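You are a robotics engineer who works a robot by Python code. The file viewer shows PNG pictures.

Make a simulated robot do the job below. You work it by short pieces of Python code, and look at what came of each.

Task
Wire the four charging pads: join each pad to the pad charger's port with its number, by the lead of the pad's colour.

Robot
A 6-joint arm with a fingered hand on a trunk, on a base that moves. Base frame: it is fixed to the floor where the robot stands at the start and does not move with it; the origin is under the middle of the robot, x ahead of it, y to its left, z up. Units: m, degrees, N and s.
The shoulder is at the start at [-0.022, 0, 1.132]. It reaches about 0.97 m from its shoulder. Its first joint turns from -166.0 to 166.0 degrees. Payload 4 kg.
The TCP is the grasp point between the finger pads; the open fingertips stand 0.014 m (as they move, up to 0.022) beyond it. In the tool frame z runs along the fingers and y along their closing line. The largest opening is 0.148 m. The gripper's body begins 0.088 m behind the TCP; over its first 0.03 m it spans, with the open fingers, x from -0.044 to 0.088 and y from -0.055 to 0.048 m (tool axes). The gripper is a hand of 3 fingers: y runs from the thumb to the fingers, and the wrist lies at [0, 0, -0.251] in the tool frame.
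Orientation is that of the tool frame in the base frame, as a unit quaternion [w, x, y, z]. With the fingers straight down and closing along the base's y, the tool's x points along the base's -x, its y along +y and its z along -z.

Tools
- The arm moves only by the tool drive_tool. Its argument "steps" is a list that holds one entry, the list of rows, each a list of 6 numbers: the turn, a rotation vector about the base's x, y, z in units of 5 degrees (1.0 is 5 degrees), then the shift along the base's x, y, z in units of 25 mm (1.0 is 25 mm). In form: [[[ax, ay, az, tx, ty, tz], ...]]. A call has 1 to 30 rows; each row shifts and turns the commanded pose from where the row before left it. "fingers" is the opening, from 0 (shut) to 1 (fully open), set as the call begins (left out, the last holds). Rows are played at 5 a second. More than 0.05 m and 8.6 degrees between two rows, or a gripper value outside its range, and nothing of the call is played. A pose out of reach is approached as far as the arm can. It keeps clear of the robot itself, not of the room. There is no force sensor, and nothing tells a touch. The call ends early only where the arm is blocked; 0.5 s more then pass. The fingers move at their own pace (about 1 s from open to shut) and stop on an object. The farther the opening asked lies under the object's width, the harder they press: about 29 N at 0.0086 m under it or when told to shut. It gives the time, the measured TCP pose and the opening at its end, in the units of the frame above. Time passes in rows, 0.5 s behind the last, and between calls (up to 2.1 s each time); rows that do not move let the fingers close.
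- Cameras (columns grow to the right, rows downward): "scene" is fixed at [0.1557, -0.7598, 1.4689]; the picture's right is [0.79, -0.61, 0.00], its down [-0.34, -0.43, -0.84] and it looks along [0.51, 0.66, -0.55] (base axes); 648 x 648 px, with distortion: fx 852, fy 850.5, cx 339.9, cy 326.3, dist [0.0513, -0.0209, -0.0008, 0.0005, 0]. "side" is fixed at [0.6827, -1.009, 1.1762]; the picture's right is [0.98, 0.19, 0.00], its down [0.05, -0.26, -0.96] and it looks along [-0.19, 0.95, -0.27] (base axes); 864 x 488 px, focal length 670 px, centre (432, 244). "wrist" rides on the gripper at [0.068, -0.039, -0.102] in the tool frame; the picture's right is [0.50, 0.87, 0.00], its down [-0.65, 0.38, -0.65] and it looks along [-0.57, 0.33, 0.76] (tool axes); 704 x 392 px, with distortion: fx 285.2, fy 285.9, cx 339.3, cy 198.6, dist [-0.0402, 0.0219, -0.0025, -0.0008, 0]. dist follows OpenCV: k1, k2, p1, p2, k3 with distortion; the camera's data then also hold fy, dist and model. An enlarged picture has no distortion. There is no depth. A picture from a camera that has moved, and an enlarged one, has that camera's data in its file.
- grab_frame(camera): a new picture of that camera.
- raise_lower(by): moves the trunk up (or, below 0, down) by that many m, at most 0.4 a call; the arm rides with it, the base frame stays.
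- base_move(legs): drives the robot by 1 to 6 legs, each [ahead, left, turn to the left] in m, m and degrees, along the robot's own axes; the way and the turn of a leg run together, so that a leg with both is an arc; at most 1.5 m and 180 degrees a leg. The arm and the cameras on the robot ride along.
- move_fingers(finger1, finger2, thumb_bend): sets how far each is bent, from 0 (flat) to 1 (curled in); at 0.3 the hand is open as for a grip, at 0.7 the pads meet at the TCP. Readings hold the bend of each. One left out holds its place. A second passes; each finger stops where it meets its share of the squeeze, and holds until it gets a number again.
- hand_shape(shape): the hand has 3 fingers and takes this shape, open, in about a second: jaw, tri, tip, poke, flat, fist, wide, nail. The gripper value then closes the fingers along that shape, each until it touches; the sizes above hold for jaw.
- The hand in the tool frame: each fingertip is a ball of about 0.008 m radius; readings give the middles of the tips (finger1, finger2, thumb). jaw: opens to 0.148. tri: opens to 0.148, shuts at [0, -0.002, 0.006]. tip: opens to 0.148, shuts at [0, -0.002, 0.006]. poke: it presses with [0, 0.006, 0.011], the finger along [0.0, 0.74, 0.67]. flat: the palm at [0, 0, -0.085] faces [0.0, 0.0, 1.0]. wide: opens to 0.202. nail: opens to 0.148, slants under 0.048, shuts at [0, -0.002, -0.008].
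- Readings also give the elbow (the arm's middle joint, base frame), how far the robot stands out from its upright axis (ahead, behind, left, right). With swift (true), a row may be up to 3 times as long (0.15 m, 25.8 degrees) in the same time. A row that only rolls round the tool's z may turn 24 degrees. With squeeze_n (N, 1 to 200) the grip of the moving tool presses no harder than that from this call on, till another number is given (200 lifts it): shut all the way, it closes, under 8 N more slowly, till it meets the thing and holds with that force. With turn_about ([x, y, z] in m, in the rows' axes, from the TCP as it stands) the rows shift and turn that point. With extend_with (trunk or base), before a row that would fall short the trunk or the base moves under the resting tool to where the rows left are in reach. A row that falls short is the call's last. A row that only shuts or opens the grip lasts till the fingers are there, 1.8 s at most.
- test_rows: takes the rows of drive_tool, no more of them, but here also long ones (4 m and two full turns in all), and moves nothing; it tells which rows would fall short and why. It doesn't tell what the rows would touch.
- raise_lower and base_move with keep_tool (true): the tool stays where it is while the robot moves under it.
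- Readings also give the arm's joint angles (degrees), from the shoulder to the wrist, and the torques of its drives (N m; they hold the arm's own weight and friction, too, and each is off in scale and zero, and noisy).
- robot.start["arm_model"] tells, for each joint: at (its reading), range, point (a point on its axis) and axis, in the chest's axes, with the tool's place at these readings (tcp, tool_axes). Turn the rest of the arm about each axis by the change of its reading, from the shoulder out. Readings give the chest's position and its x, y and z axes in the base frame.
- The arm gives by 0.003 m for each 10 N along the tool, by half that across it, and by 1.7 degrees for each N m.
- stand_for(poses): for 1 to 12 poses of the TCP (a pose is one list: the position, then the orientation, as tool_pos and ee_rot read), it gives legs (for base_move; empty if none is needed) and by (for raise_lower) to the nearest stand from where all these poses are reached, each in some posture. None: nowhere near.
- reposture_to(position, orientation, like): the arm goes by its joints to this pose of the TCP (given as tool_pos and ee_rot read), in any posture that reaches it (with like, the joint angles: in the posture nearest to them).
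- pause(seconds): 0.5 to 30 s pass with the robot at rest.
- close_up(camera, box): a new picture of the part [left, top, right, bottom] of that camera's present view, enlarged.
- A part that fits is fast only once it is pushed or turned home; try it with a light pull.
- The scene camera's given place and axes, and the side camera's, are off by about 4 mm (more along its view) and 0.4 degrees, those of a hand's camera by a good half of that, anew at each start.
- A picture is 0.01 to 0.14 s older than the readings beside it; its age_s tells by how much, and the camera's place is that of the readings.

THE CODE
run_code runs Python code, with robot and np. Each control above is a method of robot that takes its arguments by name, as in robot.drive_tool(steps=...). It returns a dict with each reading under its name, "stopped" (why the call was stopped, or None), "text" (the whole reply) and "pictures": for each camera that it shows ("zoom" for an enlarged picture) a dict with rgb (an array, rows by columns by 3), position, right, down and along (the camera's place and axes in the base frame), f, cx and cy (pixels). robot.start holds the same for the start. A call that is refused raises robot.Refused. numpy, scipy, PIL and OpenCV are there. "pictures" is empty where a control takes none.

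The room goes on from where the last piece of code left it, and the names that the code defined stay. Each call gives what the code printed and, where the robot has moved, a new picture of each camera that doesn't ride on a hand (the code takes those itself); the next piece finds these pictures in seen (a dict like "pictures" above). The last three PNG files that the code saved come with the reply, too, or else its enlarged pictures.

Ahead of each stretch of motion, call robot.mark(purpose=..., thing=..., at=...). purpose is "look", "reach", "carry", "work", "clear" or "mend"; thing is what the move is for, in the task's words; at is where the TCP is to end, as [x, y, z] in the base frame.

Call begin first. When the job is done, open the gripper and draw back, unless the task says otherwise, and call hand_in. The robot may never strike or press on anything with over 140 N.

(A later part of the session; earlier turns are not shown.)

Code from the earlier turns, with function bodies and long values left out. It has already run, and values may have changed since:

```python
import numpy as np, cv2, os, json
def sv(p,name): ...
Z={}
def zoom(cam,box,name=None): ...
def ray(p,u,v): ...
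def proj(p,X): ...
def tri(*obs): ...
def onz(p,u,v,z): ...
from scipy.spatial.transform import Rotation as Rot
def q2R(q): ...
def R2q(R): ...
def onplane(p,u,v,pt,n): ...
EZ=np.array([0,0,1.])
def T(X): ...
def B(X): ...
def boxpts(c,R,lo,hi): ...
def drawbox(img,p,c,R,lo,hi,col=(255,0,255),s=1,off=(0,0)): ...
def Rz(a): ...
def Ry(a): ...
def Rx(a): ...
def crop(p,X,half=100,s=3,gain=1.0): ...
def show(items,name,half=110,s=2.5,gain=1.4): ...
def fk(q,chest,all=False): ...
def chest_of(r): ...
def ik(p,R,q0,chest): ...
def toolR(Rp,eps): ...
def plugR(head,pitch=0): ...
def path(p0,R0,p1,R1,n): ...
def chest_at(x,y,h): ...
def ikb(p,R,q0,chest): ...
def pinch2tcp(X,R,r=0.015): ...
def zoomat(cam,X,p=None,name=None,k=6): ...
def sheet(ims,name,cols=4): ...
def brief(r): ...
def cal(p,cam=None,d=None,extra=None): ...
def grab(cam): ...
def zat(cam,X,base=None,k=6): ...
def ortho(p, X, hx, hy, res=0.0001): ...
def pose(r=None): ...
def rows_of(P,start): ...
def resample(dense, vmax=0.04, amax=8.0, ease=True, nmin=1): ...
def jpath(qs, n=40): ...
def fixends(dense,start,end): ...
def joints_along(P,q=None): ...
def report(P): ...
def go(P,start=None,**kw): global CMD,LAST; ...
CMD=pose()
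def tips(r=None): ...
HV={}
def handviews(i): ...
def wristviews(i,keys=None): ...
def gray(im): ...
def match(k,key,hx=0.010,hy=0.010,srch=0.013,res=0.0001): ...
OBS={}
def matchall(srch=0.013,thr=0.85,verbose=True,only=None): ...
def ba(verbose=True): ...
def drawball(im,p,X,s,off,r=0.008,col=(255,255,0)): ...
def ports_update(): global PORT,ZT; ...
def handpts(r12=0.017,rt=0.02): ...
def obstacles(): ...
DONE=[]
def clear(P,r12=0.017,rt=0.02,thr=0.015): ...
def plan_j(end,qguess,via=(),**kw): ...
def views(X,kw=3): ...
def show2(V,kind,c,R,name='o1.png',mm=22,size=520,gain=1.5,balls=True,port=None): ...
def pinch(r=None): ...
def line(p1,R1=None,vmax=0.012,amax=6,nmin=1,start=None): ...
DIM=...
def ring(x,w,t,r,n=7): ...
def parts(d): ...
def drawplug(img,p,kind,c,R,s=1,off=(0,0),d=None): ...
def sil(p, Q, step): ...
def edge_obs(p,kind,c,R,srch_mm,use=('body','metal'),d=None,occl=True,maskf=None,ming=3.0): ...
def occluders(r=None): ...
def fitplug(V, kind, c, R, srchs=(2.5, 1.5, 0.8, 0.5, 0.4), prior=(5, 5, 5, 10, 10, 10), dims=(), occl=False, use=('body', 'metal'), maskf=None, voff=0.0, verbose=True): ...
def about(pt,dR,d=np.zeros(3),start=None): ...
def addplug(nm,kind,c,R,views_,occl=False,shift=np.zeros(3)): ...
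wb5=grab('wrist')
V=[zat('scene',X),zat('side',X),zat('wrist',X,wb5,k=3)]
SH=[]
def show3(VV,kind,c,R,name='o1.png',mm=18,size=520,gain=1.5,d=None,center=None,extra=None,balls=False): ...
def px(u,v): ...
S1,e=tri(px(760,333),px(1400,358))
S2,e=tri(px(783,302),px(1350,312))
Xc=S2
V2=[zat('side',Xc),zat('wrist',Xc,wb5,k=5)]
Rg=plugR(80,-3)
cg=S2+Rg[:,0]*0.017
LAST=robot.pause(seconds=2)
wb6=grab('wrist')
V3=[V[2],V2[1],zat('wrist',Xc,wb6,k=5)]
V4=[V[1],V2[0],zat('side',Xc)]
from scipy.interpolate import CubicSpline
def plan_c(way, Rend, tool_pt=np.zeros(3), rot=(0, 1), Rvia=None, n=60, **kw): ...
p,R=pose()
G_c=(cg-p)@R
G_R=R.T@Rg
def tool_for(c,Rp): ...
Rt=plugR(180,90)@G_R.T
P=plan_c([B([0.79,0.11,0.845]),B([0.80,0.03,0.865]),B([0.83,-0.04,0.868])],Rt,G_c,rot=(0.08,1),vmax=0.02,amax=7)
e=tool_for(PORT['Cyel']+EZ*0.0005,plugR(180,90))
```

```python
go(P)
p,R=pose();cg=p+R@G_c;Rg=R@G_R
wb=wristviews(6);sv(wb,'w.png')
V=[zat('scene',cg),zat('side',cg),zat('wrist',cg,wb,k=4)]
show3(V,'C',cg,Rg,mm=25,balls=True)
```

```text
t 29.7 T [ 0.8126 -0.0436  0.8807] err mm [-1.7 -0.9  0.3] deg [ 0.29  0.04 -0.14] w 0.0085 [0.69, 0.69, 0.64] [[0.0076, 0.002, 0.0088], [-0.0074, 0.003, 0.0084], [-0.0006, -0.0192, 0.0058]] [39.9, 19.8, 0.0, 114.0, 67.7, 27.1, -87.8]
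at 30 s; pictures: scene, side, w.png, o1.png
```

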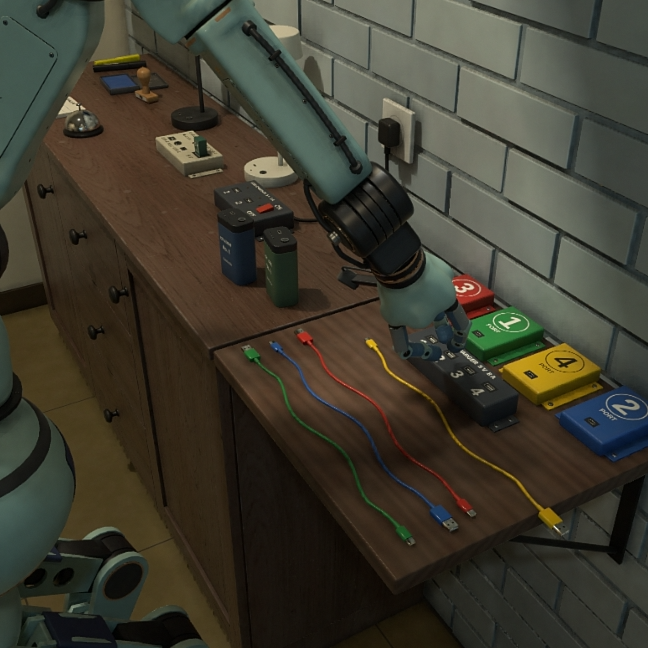

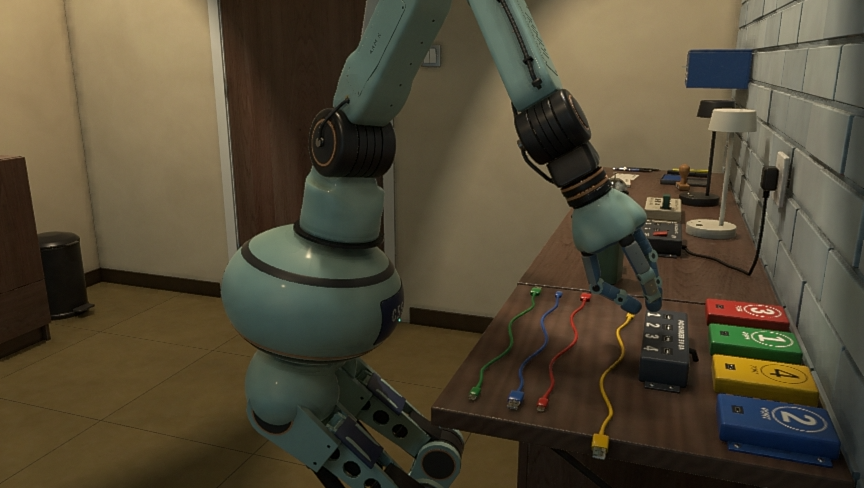

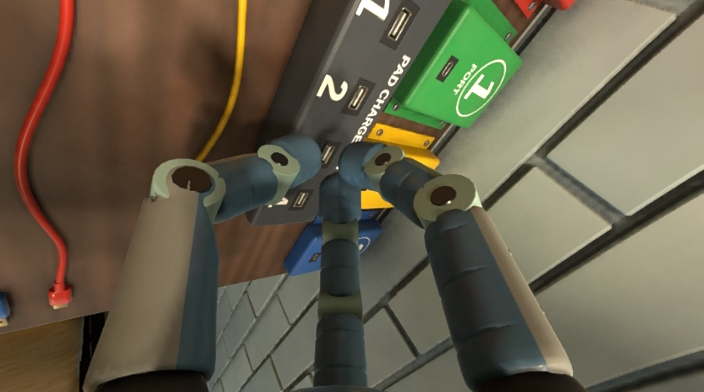

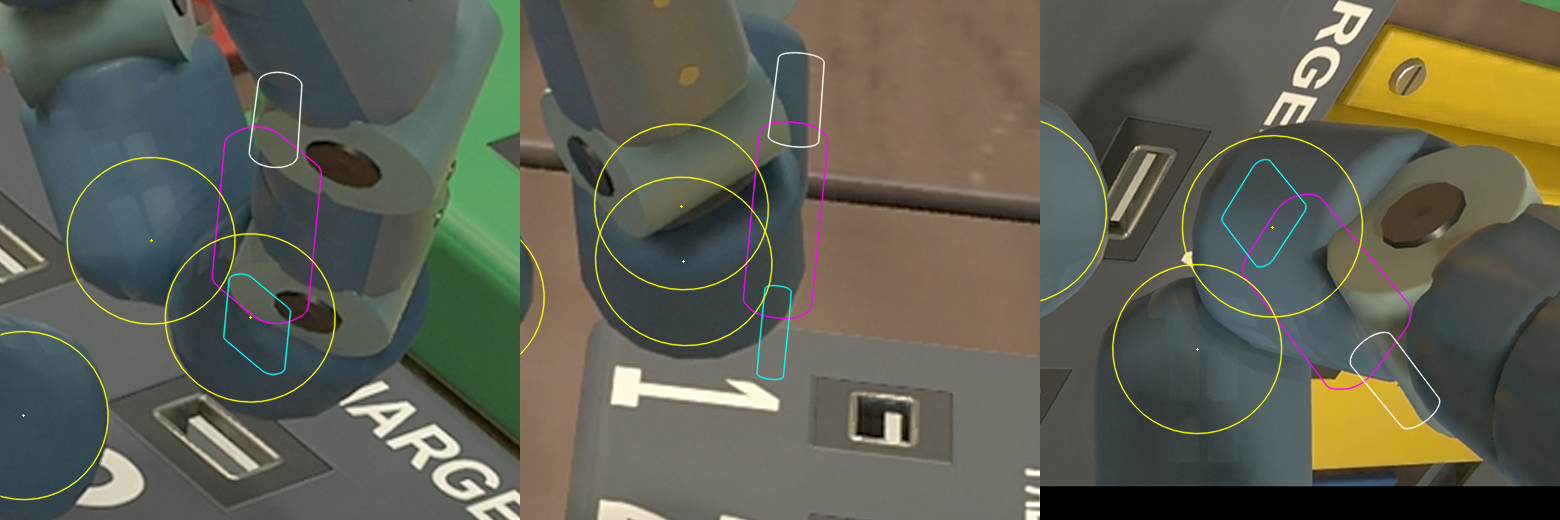

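```python
handviews(6)
matchall(srch=0.006,thr=0.88,only=[6,3]);print()
for key in [x for x in OBS if x[0]=='hY' and x[2]>=3]: OBS.pop(key)
OBS.pop(('nCgreen','wrist',2),None)
ba();ZC,ZP=ports_update()
ims=[]
for i in (6,2):
    for j,p in HV[i]['v']:
        p=cal(p);X=tips(HV[i]['r'])[j]
        im,off=crop(p,X,100,1.4,1.7);drawball(im,p,X,1.4,np.array(off));ims.append(im)
sheet(ims,'o1.png',6)
zoom('side',[560,400,704,481],'ov1');zoom('scene',[495,470,603,578],'ov2')
```

```text
('d1', 'wrist', 6) 0.79 [-0.4  1. ]; ('d2', 'wrist', 6) 0.99 [-0.3  1.3]; ('d3', 'wrist', 6) 0.24 [-0.5  4.2]; ('d4', 'wrist', 6) 0.67 [0.  1.8]; ('pCgreen', 'wrist', 6) 0.99 [-1.1  1.5]; ('nCgreen', 'wrist', 6) 1.0 [-1.4  1.7]; ('pCyel', 'wrist', 6) 0.08 [3.4 2.2]; ('nCyel', 'wrist', 6) 0.43 [ 1.1 -0.4]; ('pCblue', 'wrist', 6) 0.02 [-6.  -2.6]; ('nCblue', 'wrist', 6) 0.31 [-1.6  4.3]; ('txt', 'wrist', 6) 0.81 [-0.5  1.5]; ('hY', 'wrist', 6) 0.09 [-5.4 -0. ]; 
scene [-0.21  0.56  0.13] [-2.3 -3.9 -3.4]
side [ 0.08  0.03 -0.12] [-2.1  1.2 -6.1]
wrist [ 0.14  0.02 -0.18] [-1.2 -0.1  1.9]
view 1 [0.01 0.03 0.03] [-0.2 -0.  -0.1]
view 2 [ 0.08 -0.01 -0.17] [ 0.3 -0.2  0.2]
view 5 [-0. -0. -0.] [ 0.  0. -0.]
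view 6 [-0.07 -0.02  0.08] [-0.1  0.1 -0.1]
d1 [0.8237 0.0196 0.8353] [  1.8 -12.9   6.4]
d2 [ 0.8238 -0.0202  0.8353] [  1.7 -12.4   6.3]
d3 [ 0.8239 -0.0604  0.8353] [  1.9 -11.5   5.9]
d4 [ 0.8238 -0.1005  0.8353] [  1.8 -10.9   5.7]
pCred [0.9444 0.1213 0.8234] [  0.1 -17.3   8. ]
nCred [0.9761 0.121  0.8234] [ -0.2 -17.6   8. ]
pCgreen [0.9445 0.0133 0.8234] [  0.7 -14.5   7. ]
nCgreen [0.9764 0.013  0.8234] [  0.5 -14.7   7. ]
pCyel [ 0.944  -0.0941  0.8234] [  0.3 -13.1   6.9]
nCyel [ 0.9758 -0.0945  0.8234] [ -0.  -13.5   7. ]
pCblue [ 0.9442 -0.2023  0.8233] [  0.4 -11.5   6.4]
nCblue [ 0.9761 -0.2027  0.8234] [  0.3 -11.9   6.4]
txt [ 0.8577 -0.0406  0.8353] [  1.6 -12.2   6.1]
hY [ 0.787  -0.2398  0.8072] [ 2.3 -8.6  4.6]
hB [ 0.6836 -0.2389  0.8072] [ 2.8 -7.3  4. ]
hGA [0.6341 0.1557 0.8045] [ 0.7  3.5 -2.4]
hRA [0.7155 0.1555 0.8048] [ 1.4  3.2 -2.3]
hBC [0.6715 0.1548 0.8039] [ 1.   3.3 -2.5]
sd of first feature mm [0.6212 0.8555 0.9627] cost 14.798591509937179
[]
at 30 s; pictures: o1.png, zov1.png, zov2.png
```

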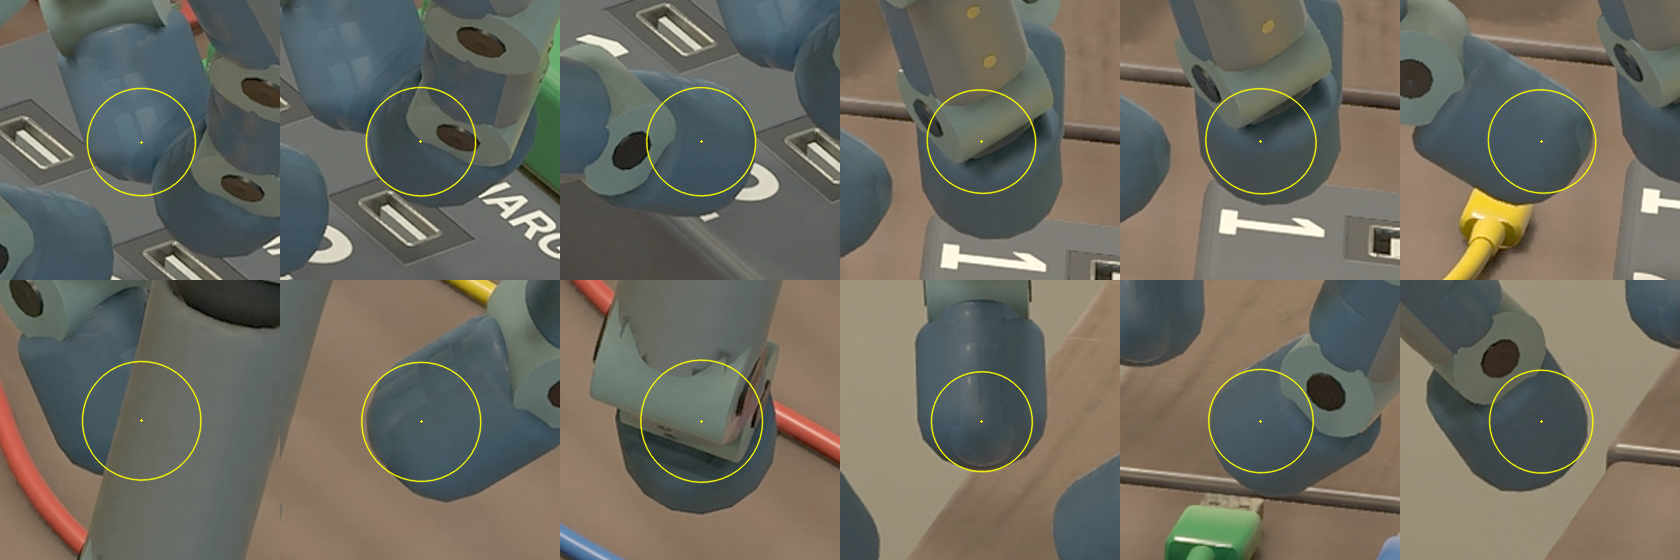

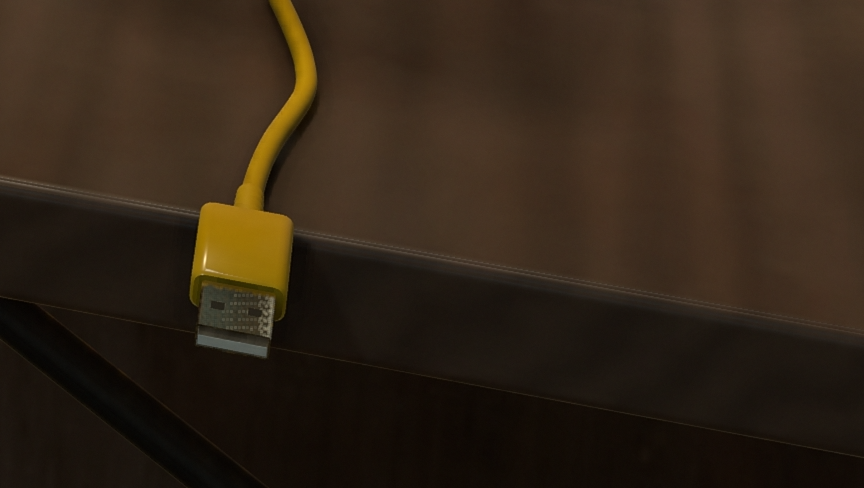

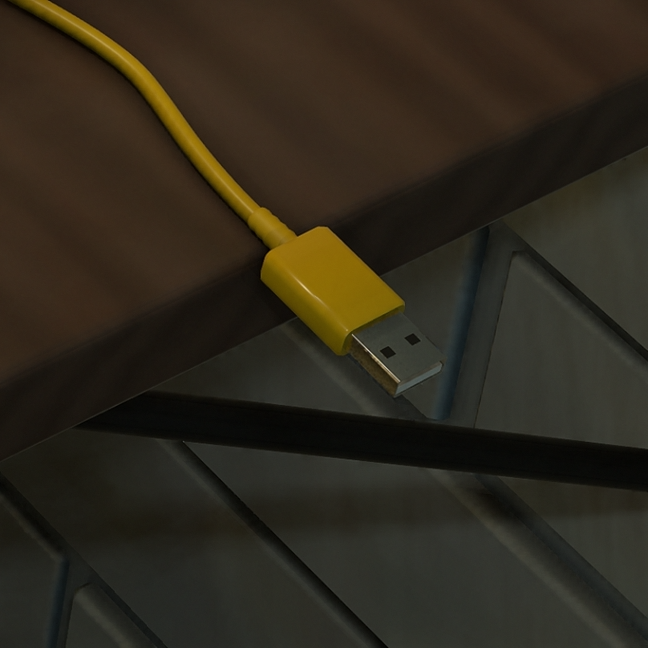

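```python
ZT=0.8010;WALL=1.018
print('brick',T(tri((cal(Z['wa'],'scene'),314,86),(cal(Z['wb'],'side'),452,114))[0]))
Vo=[cal(Z['ov2'],'scene'),cal(Z['ov1'],'side')]
X,e=tri((Vo[0],400,346),(Vo[1],236,309));print(T(X),e)
Rg=plugR(-90,6)
c,R,d,VV=fitplug(Vo,'A',X-Rg[:,0]*0.006-Rg[:,2]*0.00225,Rg,dims=('w','t','L','ml'),prior=(5,5,5,10,10,10));show3(VV,'A',c,R,'o1.png',d=d,mm=24);cA,RA=c,R
print('edge',T(onz(Vo[1],100,196,ZT)),T(onz(Vo[1],800,322,ZT)),T(onz(Vo[0],20,368,ZT)),T(onz(Vo[0],640,70,ZT)))
print({k:T(v) for k,v in PORT.items()})
```

```text
brick [1.0197 0.3469 1.0351]
[ 0.783  -0.2991  0.8029] [2.210833608873733e-05, 2.2108336088898034e-05]
fit [ 0.7827 -0.2926  0.8013] fwd [ 0.042 -0.996 -0.081] left [ 0.998  0.045 -0.033] n [194, 188] sd [0.05 0.01 0.02 0.22 0.1  0.06] {'w': np.float64(15.8), 't': np.float64(7.48), 'L': np.float64(20.68), 'ml': np.float64(11.63)} voff [ 0. -0.]
edge [ 0.7568 -0.2681  0.801 ] [ 0.8711 -0.2686  0.801 ] [ 0.7233 -0.2685  0.801 ] [ 0.8711 -0.2681  0.801 ]
{'A1': array([0.8406, 0.0184, 0.8353]), 'A2': array([ 0.8408, -0.0212,  0.8353]), 'A3': array([ 0.841 , -0.0613,  0.8353]), 'A4': array([ 0.8406, -0.1017,  0.8353]), 'Cred': array([0.9135, 0.1205, 0.8234]), 'Cgreen': array([0.9136, 0.0126, 0.8234]), 'Cyel': array([ 0.9129, -0.0949,  0.8234]), 'Cblue': array([ 0.9132, -0.2029,  0.8234])}
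at 30 s; pictures: o1.png
```

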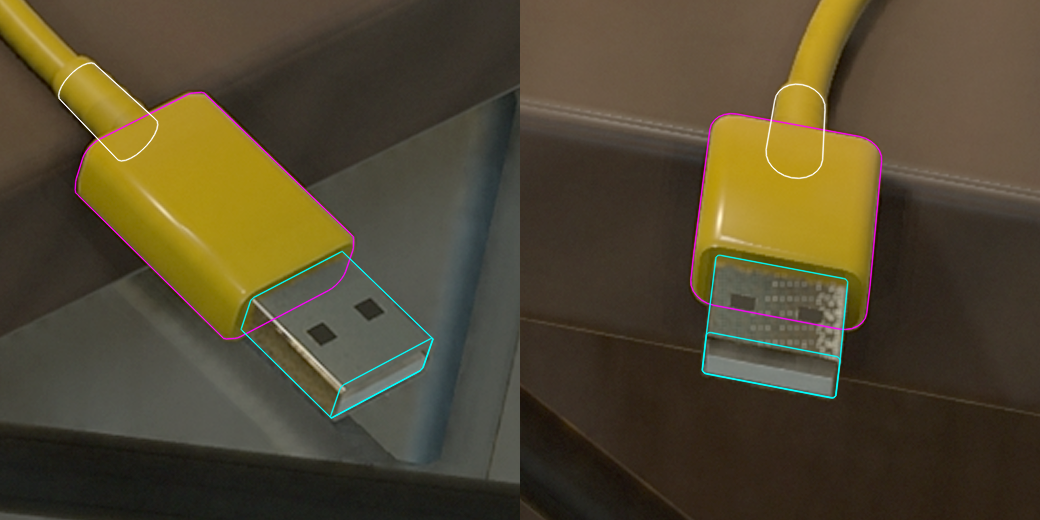

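```python
DIM['A'].update(w=0.0158,t=0.0076,L=0.021)
def obstacles():
    a1,a4=T(PORT['A1']),T(PORT['A4']);O={'table':([0.592,-0.2683,ZT-0.022],[1.02,1.5,ZT]),'wall':([WALL,-1,0],[2,2,3]),
     'charger':([a1[0]-0.030,a4[1]-0.028,ZT-0.01],[a1[0]+0.024,a1[1]+0.027,ZC]),'banks':([0.69,0.225,ZT-0.01],[0.77,0.38,ZT+0.105])}
    for k in ['Cred','Cgreen','Cyel','Cblue']:
        c=T(PORT[k]);O[k]=([c[0]-0.017,c[1]-0.036,ZT-0.01],[c[0]+0.093,c[1]+0.036,ZP])
    for k in DONE:
        c=T(PORT[k]);h=(0.004,0.008,0.022) if k[0]=='A' else (0.003,0.0055,0.018)
        O['plug'+k]=([c[0]-h[0],c[1]-h[1],c[2]],[c[0]+h[0],c[1]+h[1],c[2]+h[2]])
        O['sr'+k]=([c[0]-0.003,c[1]-0.003,c[2]],[c[0]+0.003,c[1]+0.003,c[2]+h[2]+0.009])
    return O
Rh=toolR(plugR(-87.6),30)
Xp=cA-RA[:,0]*0.014;print(T(Xp))
for dz in (0.003,0.004,0.005): clear([(pinch2tcp(Xp+EZ*dz,Rh,0.018),Rh)],0.018,0.021,thr=0.008)
ph=pinch2tcp(Xp+EZ*0.022,Rh,0.0208)
qe,_=ikb(ph,Rh,[25,46,0,99,89,-56,151],chest_of(LAST));q0=np.array(LAST['joint angles']);print(qe)
via=[]
for a,b in ((0.25,0.1),(0.5,0.5),(0.75,0.87)):
    q=q0+(qe-q0)*a;q[5]=q0[5]+(qe[5]-q0[5])*b;q[1]-=7*np.sin(np.pi*a);via.append(q)
P=plan_j((ph,Rh),qe,via=via,amax=8.4);report(P);clear(P,0.021,0.021,thr=0.03);print(len(P))
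print(robot.test_rows(steps=[rows_of(P,CMD)[:30]])['text'])
```

```text
[ 0.7821 -0.2787  0.8024]
clear: {'table/f1prox': (3.2, 0), 'table/f1mid': (0.0, 0), 'table/f1tip': (-1.0, 0), 'table/f2prox': (3.2, 0), 'table/f2mid': (0.0, 0), 'table/f2tip': (-1.5, 0)}
clear: {'table/f1prox': (4.2, 0), 'table/f1mid': (1.0, 0), 'table/f1tip': (-0.1, 0), 'table/f2prox': (4.2, 0), 'table/f2mid': (1.0, 0), 'table/f2tip': (-0.5, 0)}
clear: {'table/f1prox': (5.2, 0), 'table/f1mid': (2.0, 0), 'table/f1tip': (0.9, 0), 'table/f2prox': (5.2, 0), 'table/f2mid': (2.0, 0), 'table/f2tip': (0.5, 0)}
[ 33.3898  42.6544   0.      96.4639  87.5267 -45.728  142.9688]
[ 0.817 -0.043  0.882] z [ 0.52  0.06 -0.85] wrist [ 0.686 -0.058  1.096] [ 40  20 114  68  27 -84   0]
[ 0.823 -0.044  0.886] z [ 0.53  0.05 -0.84] wrist [ 0.689 -0.058  1.098] [ 39  20 113  68  26 -77   0]
[ 0.829 -0.046  0.889] z [ 0.54  0.05 -0.84] wrist [ 0.692 -0.057  1.1  ] [ 39  20 113  69  26 -69   0]
[ 0.835 -0.048  0.893] z [ 0.55  0.03 -0.83] wrist [ 0.695 -0.057  1.102] [ 39  20 112  70  26 -61   0]
[ 0.84  -0.052  0.896] z [ 0.56  0.02 -0.82] wrist [ 0.699 -0.057  1.103] [ 39  20 111  70  25 -53   0]
[ 0.846 -0.057  0.899] z [ 0.57 -0.   -0.82] wrist [ 0.702 -0.056  1.105] [ 38  20 111  71  23 -45   0]
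[ 0.851 -0.064  0.902] z [ 0.58 -0.03 -0.81] wrist [ 0.705 -0.056  1.106] [ 38  20 110  72  22 -38   0]
[ 0.856 -0.073  0.904] z [ 0.59 -0.07 -0.81] wrist [ 0.708 -0.056  1.106] [ 38  21 110  72  20 -30   0]
[ 0.859 -0.084  0.906] z [ 0.59 -0.11 -0.8 ] wrist [ 0.711 -0.056  1.107] [ 38  21 109  73  17 -23   0]
[ 0.862 -0.097  0.908] z [ 0.59 -0.16 -0.79] wrist [ 0.714 -0.056  1.106] [ 38  21 109  74  14 -16   0]
[ 0.864 -0.111  0.91 ] z [ 0.59 -0.22 -0.78] wrist [ 0.717 -0.056  1.106] [ 38  22 108  75  11  -9   0]
[ 0.865 -0.126  0.912] z [ 0.58 -0.28 -0.77] wrist [ 0.72  -0.056  1.104] [ 37  22 107  75   7  -2   0]
[ 0.865 -0.141  0.914] z [ 0.57 -0.34 -0.75] wrist [ 0.723 -0.056  1.103] [ 37  22 107  77   3   4   0]
[ 0.864 -0.156  0.916] z [ 0.55 -0.4  -0.73] wrist [ 0.726 -0.056  1.101] [ 37  23 106  68   0  20   0]
[ 0.861 -0.171  0.918] z [ 0.53 -0.46 -0.72] wrist [ 0.729 -0.056  1.098] [ 37  23 106  76  -4  19   0]
[ 0.858 -0.185  0.92 ] z [ 0.5  -0.51 -0.7 ] wrist [ 0.732 -0.056  1.095] [ 37  24 105  77  -8  26   0]
[ 0.854 -0.199  0.922] z [ 0.48 -0.57 -0.67] wrist [ 0.735 -0.057  1.091] [ 36  25 105  77 -12  33   0]
[ 0.849 -0.212  0.923] z [ 0.44 -0.62 -0.65] wrist [ 0.738 -0.057  1.087] [ 36  26 104  78 -16  39   0]
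[ 0.843 -0.224  0.924] z [ 0.41 -0.66 -0.63] wrist [ 0.741 -0.057  1.082] [ 36  26 104  79 -20  46   0]
[ 0.838 -0.234  0.925] z [ 0.37 -0.7  -0.6 ] wrist [ 0.744 -0.058  1.076] [ 36  27 103  80 -23  53   0]
[ 0.831 -0.244  0.924] z [ 0.34 -0.74 -0.58] wrist [ 0.747 -0.058  1.07 ] [ 36  28 103  80 -27  60   0]
[ 0.825 -0.253  0.922] z [ 0.3  -0.77 -0.56] wrist [ 0.75  -0.059  1.063] [ 35  29 102  81 -30  68   0]
[ 0.819 -0.26   0.919] z [ 0.26 -0.8  -0.54] wrist [ 0.753 -0.059  1.055] [ 35  30 102  81 -33  75   0]
[ 0.813 -0.266  0.915] z [ 0.23 -0.82 -0.52] wrist [ 0.756 -0.06   1.046] [ 35  32 101  82 -35  83   0]
[ 0.808 -0.27   0.909] z [ 0.19 -0.84 -0.51] wrist [ 0.759 -0.06   1.037] [ 35  33 100  83 -38  91   0]
[ 0.803 -0.274  0.901] z [ 0.16 -0.85 -0.5 ] wrist [ 0.762 -0.06   1.027] [ 35  34 100  84 -40  99   0]
[ 0.799 -0.276  0.892] z [ 0.14 -0.86 -0.5 ] wrist [ 0.764 -0.061  1.016] [ 34  36  99  84 -41 107   0]
[ 0.795 -0.277  0.881] z [ 0.11 -0.86 -0.49] wrist [ 0.767 -0.061  1.004] [ 34  37  99  85 -43 115   0]
[ 0.791 -0.278  0.869] z [ 0.09 -0.87 -0.49] wrist [ 0.769 -0.061  0.992] [ 34  39  98  86 -44 123   0]
[ 0.787 -0.278  0.856] z [ 0.07 -0.87 -0.5 ] wrist [ 0.771 -0.061  0.98 ] [ 34  40  97  87 -45 131   0]
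[ 0.784 -0.278  0.842] z [ 0.04 -0.87 -0.5 ] wrist [ 0.772 -0.061  0.967] [ 33  42  97  87 -45 140   0]
[ 0.782 -0.278  0.837] z [ 0.04 -0.87 -0.5 ] wrist [ 0.773 -0.061  0.962] [ 33  43  96  88 -46 143   0]
clear: {'charger/thtip': (23.9, 0), 'table/f1mid': (18.9, 31), 'table/f1tip': (17.4, 31), 'table/f2prox': (22.9, 31), 'table/f2mid': (18.9, 31), 'table/f2tip': (17.1, 31), 'charger/palm': (26.5, 31), 'table/f1prox': (22.9, 31)}
32
every row is in reach
fingertips at the last pose, as now bent (base frame): [[0.73, -0.395, 0.851], [0.743, -0.395, 0.848], [0.74, -0.404, 0.869]]
at 30 s; pictures: scene, side
```

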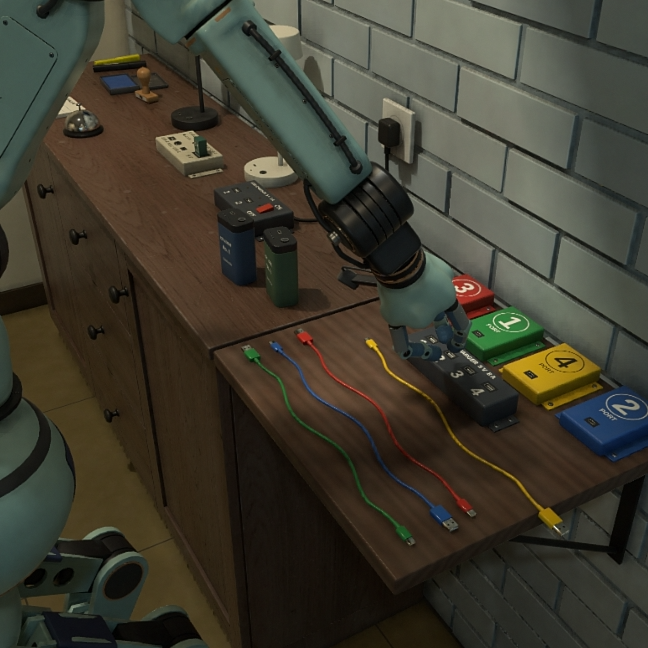

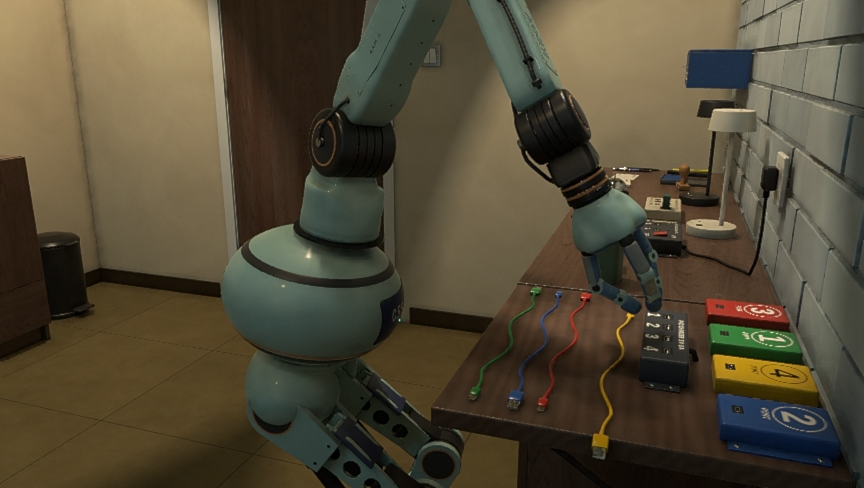

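```python
ph=pinch2tcp(Xp+EZ*0.013,Rh,0.0208)
P=plan_j((ph,Rh),qe,via=via,amax=8.5)
robot.mark(purpose='reach',thing='yellow lead, large plug',at=[float(x) for x in pinch2tcp(Xp+EZ*0.004,Rh,0.0208)])
go(P[:27],fingers=0.175)
wb=wristviews(7)
go(P[27:])
def look(c,kw=4):
    wb=grab('wrist');return [zat('scene',c),zat('side',c),zat('wrist',c,wb,k=kw)]
V=look(cA-RA[:,0]*0.008);show3(V,'A',cA,RA,mm=30,balls=True);print(T(tips()),LAST['joint torques'])
```

```text
t 35.7 T [ 0.7931 -0.2794  0.8792] err mm [-2.2 -1.9  0.5] deg [ 0.2   0.09 -0.33] w 0.026 [0.63, 0.63, 0.63] [[0.0179, 0.0099, 0.0055], [-0.0176, 0.0092, 0.0069], [-0.0002, -0.0206, 0.0056]] [34.3, 37.3, 0.0, 98.5, 85.4, -42.5, 113.7]
t 36.8 T [ 0.7801 -0.2788  0.8287] err mm [-2.  -1.1  0.8] deg [-0.04 -0.17 -0.4 ] w 0.026 [0.63, 0.63, 0.63] [[0.0179, 0.0099, 0.0055], [-0.0176, 0.0092, 0.0069], [-0.0002, -0.0206, 0.0056]] [33.4, 43.6, 0.0, 96.2, 87.1, -45.8, 144.0]
[[ 0.7622 -0.2793  0.8173]
 [ 0.7978 -0.2796  0.8173]
 [ 0.7808 -0.294   0.8438]] [2.13, -20.83, -0.74, -4.61, -0.11, -0.83, -0.1]
at 37 s; pictures: scene, side, o1.png
```

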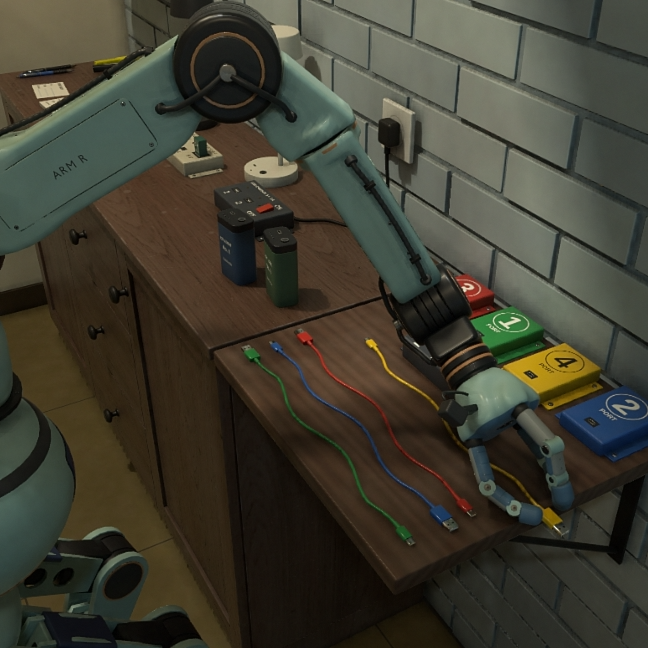

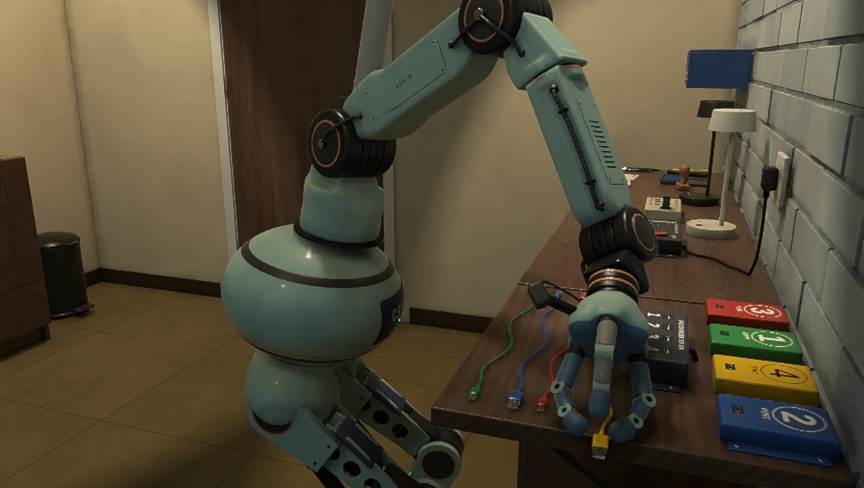

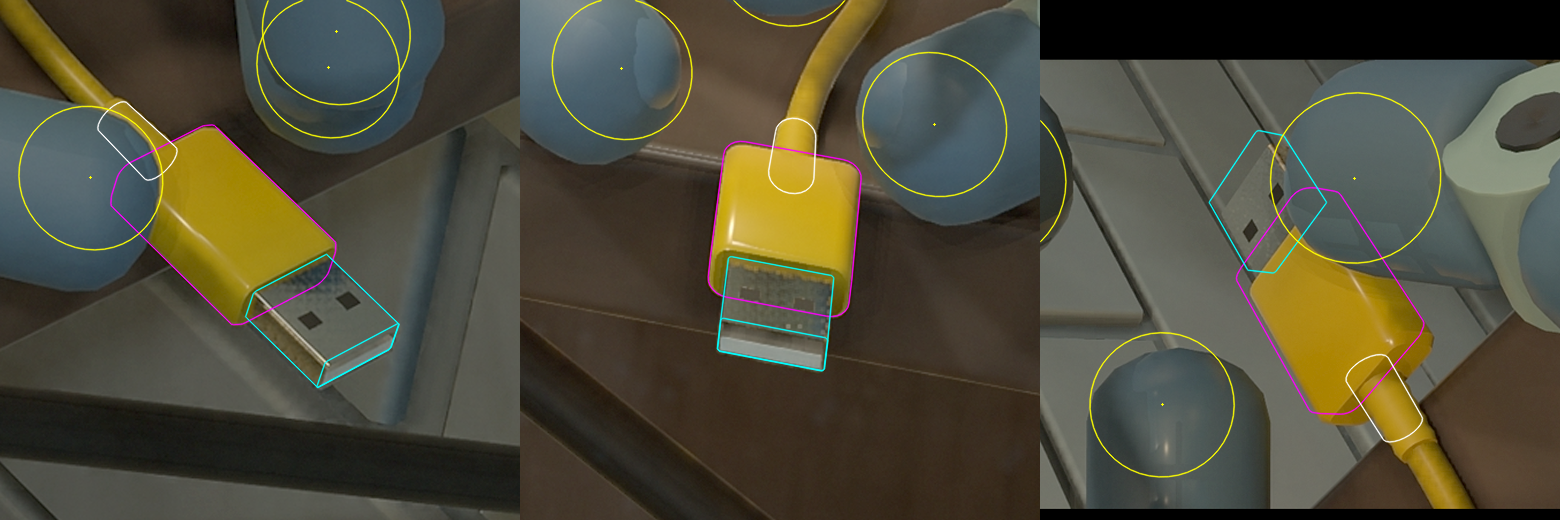

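```python
d=B([0.7826,-0.2785,0.8052])-pinch();print(T(d))
go(line(CMD[0]+d,vmax=0.004),squeeze_n=6)
V=look(cA-RA[:,0]*0.008);show3(V,'A',cA,RA,mm=30,balls=True);print(T(tips()),LAST['joint torques'])
```

```text
[ 0.0026  0.001  -0.0121]
t 38.3 T [ 0.7821 -0.2779  0.8175] err mm [-2.6 -1.   1.7] deg [ 0.05 -0.05 -0.21] w 0.026 [0.64, 0.64, 0.63] [[0.0187, 0.0087, 0.0062], [-0.0172, 0.0087, 0.005], [-0.0002, -0.0206, 0.0056]] [33.1, 45.0, 0.0, 95.3, 87.0, -46.1, 144.5]
[[ 0.7634 -0.2796  0.8068]
 [ 0.7993 -0.2772  0.8075]
 [ 0.7828 -0.293   0.8325]] [1.73, -17.72, -0.95, -3.48, 0.26, 0.11, -0.12]
at 38 s; pictures: scene, side, o1.png
```

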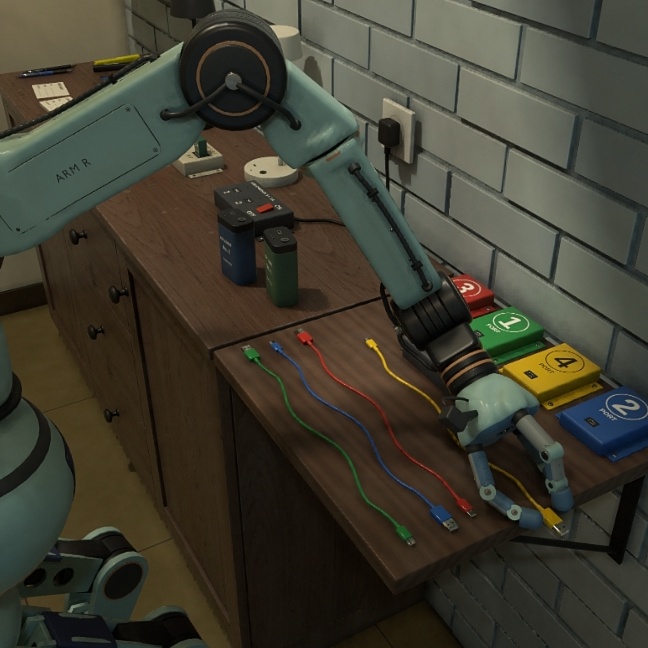

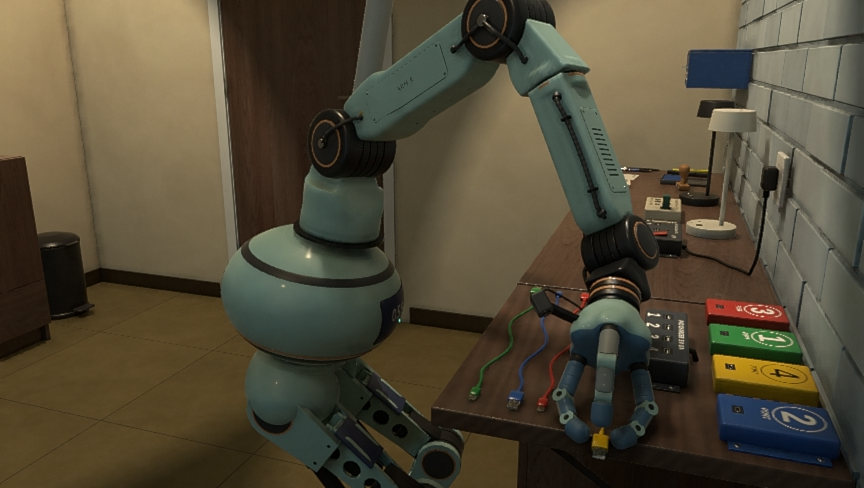

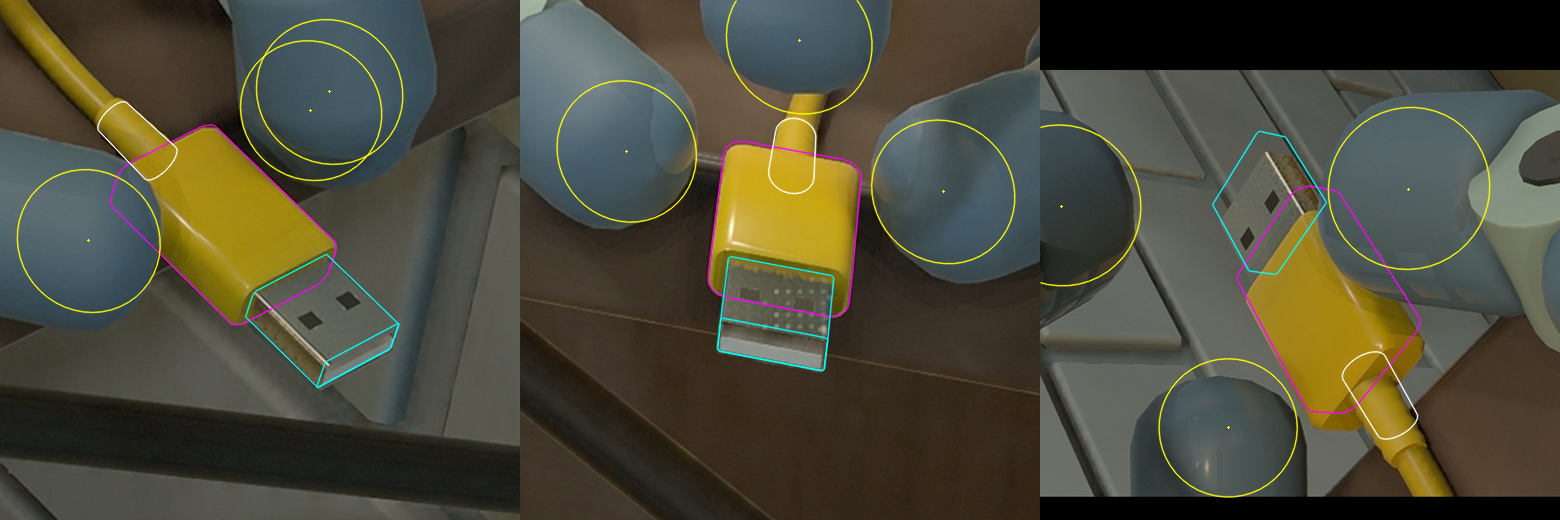

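```python
LAST=robot.move_fingers(finger1=0.70,finger2=0.70);print(LAST['t'],LAST['bend'],LAST['fingertips'],LAST['joint torques'],T(LAST['tool_pos']))
def ingrip(c,R):
    p,Rt=pose();t=tips();m=(t[0]+t[1])/2
    print('balls in plug frame (fwd,left,up) mm',np.round((t-c)@R*1000,1).tolist(),'tool z in plug',np.round(Rt[:,2]@R,3),'tool x',np.round(Rt[:,0]@R,3))
V=look(cA-RA[:,0]*0.008)
c1,R1,d,VV=fitplug(V[:2],'A',cA,RA,occl=occluders());ingrip(c1,R1)
show3(V,'A',c1,R1,mm=30,balls=True)
```

```text
39.2 [0.64, 0.65, 0.63] [[0.0176, 0.0061, 0.0054], [-0.0168, 0.0071, 0.0058], [-0.0002, -0.0206, 0.0056]] [2.15, -18.3, -1.02, -3.71, 0.21, -0.24, -0.12] [ 0.7824 -0.2776  0.817 ]
fit [ 0.7826 -0.2927  0.8013] fwd [ 0.04  -0.997 -0.071] left [ 0.998  0.043 -0.045] n [161, 191] sd [0.02 0.01 0.02 0.22 0.08 0.07] {} voff [-0.  0.]
balls in plug frame (fwd,left,up) mm [[-14.0, -17.5, 5.9], [-14.1, 16.9, 6.4], [-2.1, -0.8, 30.6]] tool z in plug [ 0.899  0.019 -0.438] tool x [-0.001 -0.999 -0.047]
at 39 s; pictures: scene, side, o1.png
```

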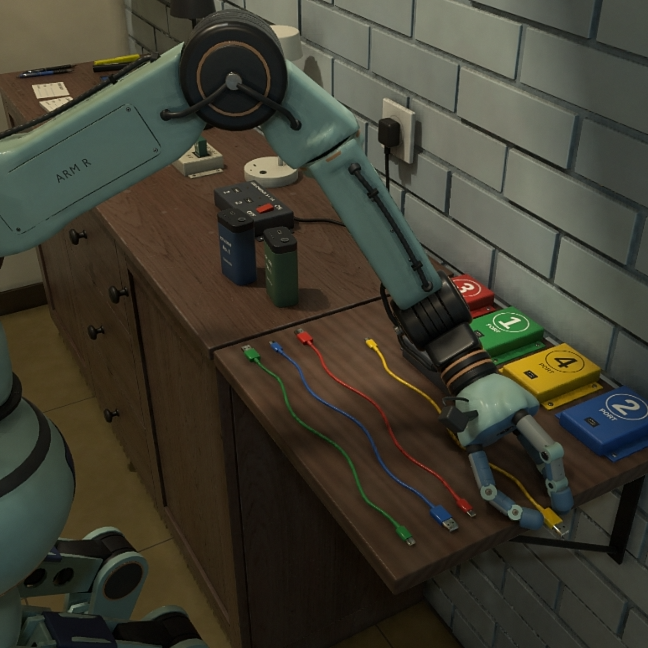

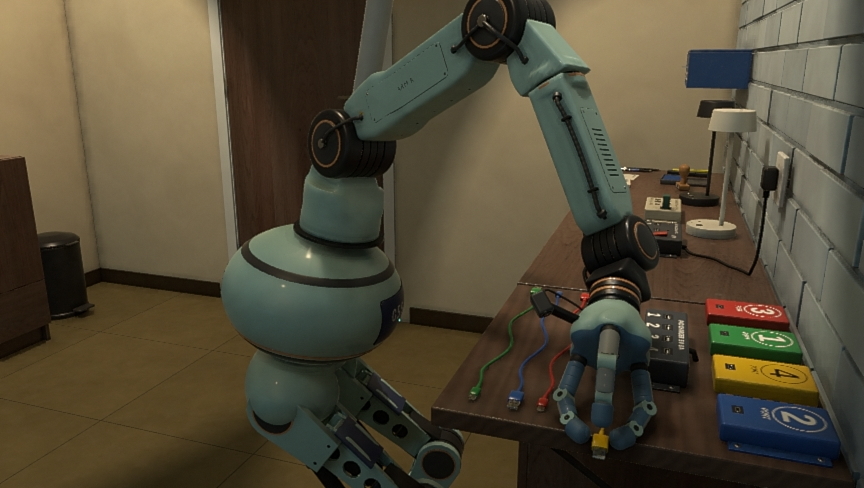

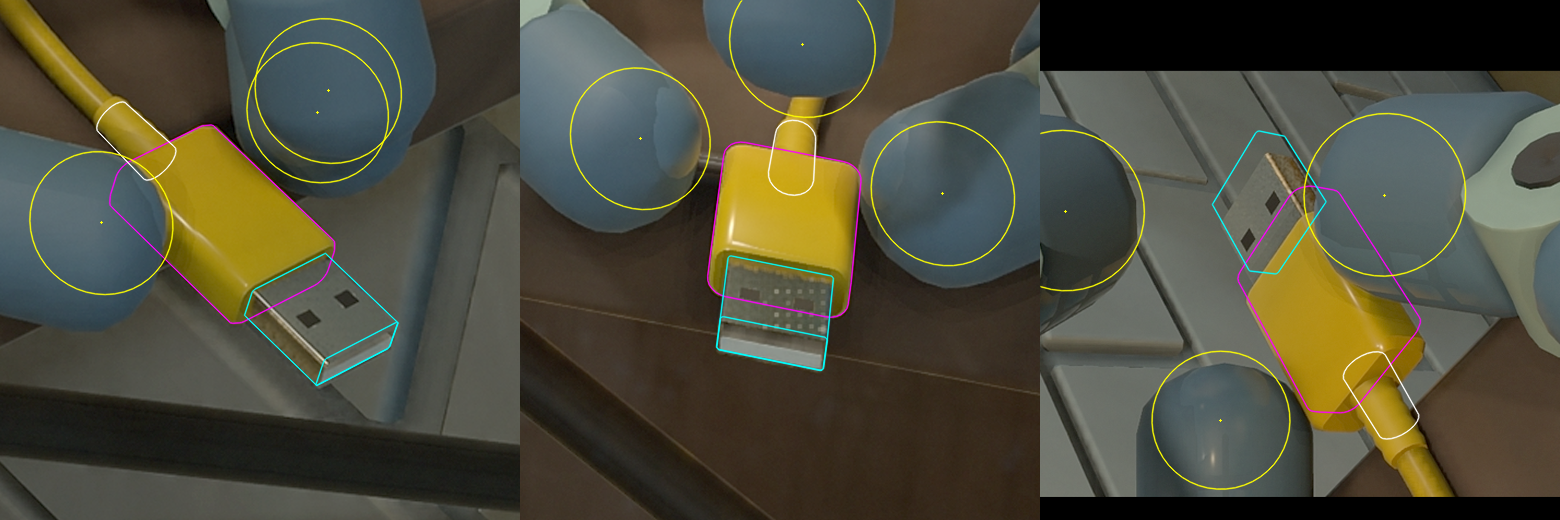

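```python
go([CMD],squeeze_n=16)
LAST=robot.move_fingers(finger1=0.70,finger2=0.70);print(LAST['t'],LAST['bend'],LAST['fingertips'],LAST['joint torques'],T(LAST['tool_pos']))
V=look(cA-RA[:,0]*0.008)
c1,R1,d,VV=fitplug(V[:2],'A',cA,RA,occl=occluders());ingrip(c1,R1)
show3(V,'A',c1,R1,mm=30,balls=True)
```

```text
t 39.8 T [ 0.7823 -0.2777  0.817 ] err mm [-2.3 -0.9  1.2] deg [ 0.05 -0.05 -0.21] w 0.0185 [0.64, 0.65, 0.63] [[0.0176, 0.0061, 0.0054], [-0.016, 0.0061, 0.0058], [-0.0002, -0.0206, 0.0056]] [33.1, 45.0, 0.0, 95.3, 86.9, -46.1, 144.6]
41.2 [0.69, 0.69, 0.63] [[0.0072, 0.0057, 0.0069], [-0.0078, 0.0052, 0.007], [-0.0002, -0.0206, 0.0056]] [1.65, -20.27, -0.71, -4.14, -0.17, -0.61, -0.06] [ 0.7835 -0.2773  0.8158]
fit [ 0.7807 -0.2961  0.8033] fwd [ 0.176 -0.983  0.046] left [ 0.97   0.165 -0.176] n [63, 72] sd [0.05 0.03 0.06 0.35 0.26 0.25] {} voff [ 0. -0.]
balls in plug frame (fwd,left,up) mm [[-15.7, -2.4, 4.5], [-13.3, 12.1, 7.3], [-1.7, -0.8, 27.9]] tool z in plug [ 0.833 -0.025 -0.553] tool x [-0.14  -0.976 -0.166]
at 42 s; pictures: scene, side, o1.png
```

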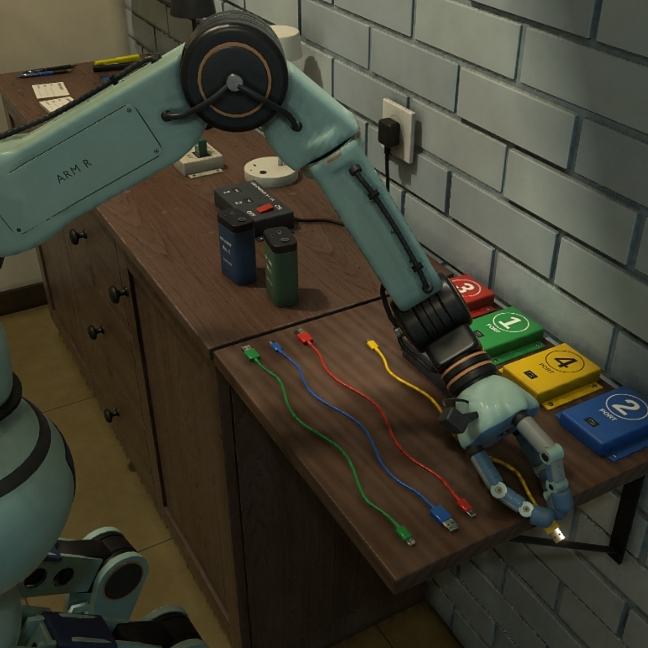

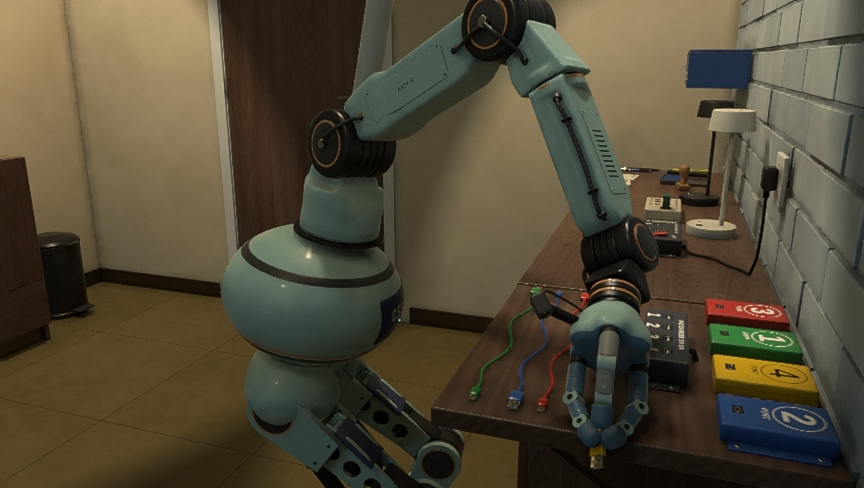

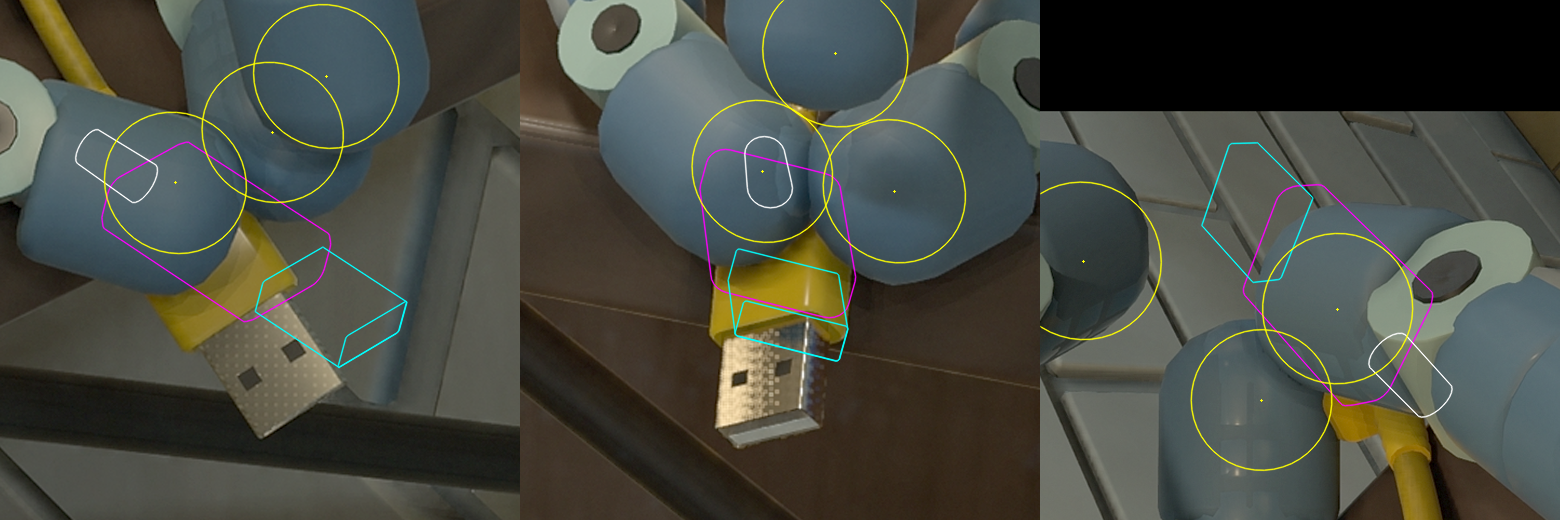

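```python
robot.mark(purpose='mend',thing='yellow lead, large plug',at=[float(x) for x in Xp])
Rh=toolR(plugR(-88),55)
e=(pinch2tcp(B([0.7826+0.002,-0.283+0.001,0.8145]),Rh,0.023),Rh)
P=line(*e,amax=7,vmax=0.01);report(P);clear(P,0.023,0.023,thr=0.006)
go(P,fingers=0.2)
V=look(cA-RA[:,0]*0.008)
c1,R1,d,VV=fitplug(V[:2],'A',cA,RA,occl=occluders());ingrip(c1,R1)
show3(V,'A',c1,R1,mm=30,balls=True)
```

```text
[ 0.785 -0.278  0.817] z [ 0.03 -0.84 -0.54] wrist [ 0.776 -0.067  0.952] [ 34  44  95  89 -43 142   0]
[ 0.785 -0.281  0.82 ] z [ 0.03 -0.77 -0.63] wrist [ 0.777 -0.086  0.979] [ 36  43  93  99 -38 131   0]
[ 0.785 -0.284  0.823] z [ 0.03 -0.7  -0.72] wrist [ 0.778 -0.109  1.003] [ 38  41  91 113 -33 116   0]
[ 0.785 -0.286  0.826] z [ 0.02 -0.61 -0.79] wrist [ 0.779 -0.133  1.024] [ 40  41  88 129 -32  99   0]
[ 0.785 -0.287  0.827] z [ 0.02 -0.57 -0.82] wrist [ 0.78  -0.144  1.032] [ 41  41  86 136 -32  92   0]
clear: {'table/f1prox': (4.7, 0), 'table/f1mid': (-1.2, 0), 'table/f1tip': (-2.7, 0), 'table/f2prox': (4.7, 0), 'table/f2mid': (-1.2, 0), 'table/f2tip': (-3.1, 0)}
t 43.5 T [ 0.7842 -0.288   0.827 ] err mm [-0.5 -0.6  0.2] deg [ 0.01  0.07 -0.02] w 0.0303 [0.62, 0.62, 0.62] [[0.0193, 0.0114, 0.006], [-0.0201, 0.0112, 0.0058], [0.0002, -0.0237, 0.0061]] [41.4, 40.8, 0.0, 86.1, 136.4, -32.2, 91.4]
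fit [ 0.7799 -0.2937  0.8012] fwd [ 0.028 -0.997 -0.073] left [ 0.997  0.033 -0.069] n [155, 166] sd [0.03 0.01 0.02 0.21 0.09 0.07] {} voff [-0.  0.]
balls in plug frame (fwd,left,up) mm [[-12.3, -15.7, 12.5], [-12.5, 23.6, 15.4], [14.9, 2.0, 35.8]] tool z in plug [ 0.631  0.056 -0.773] tool x [ 0.007 -0.998 -0.067]
at 43 s; pictures: scene, side, o1.png
```

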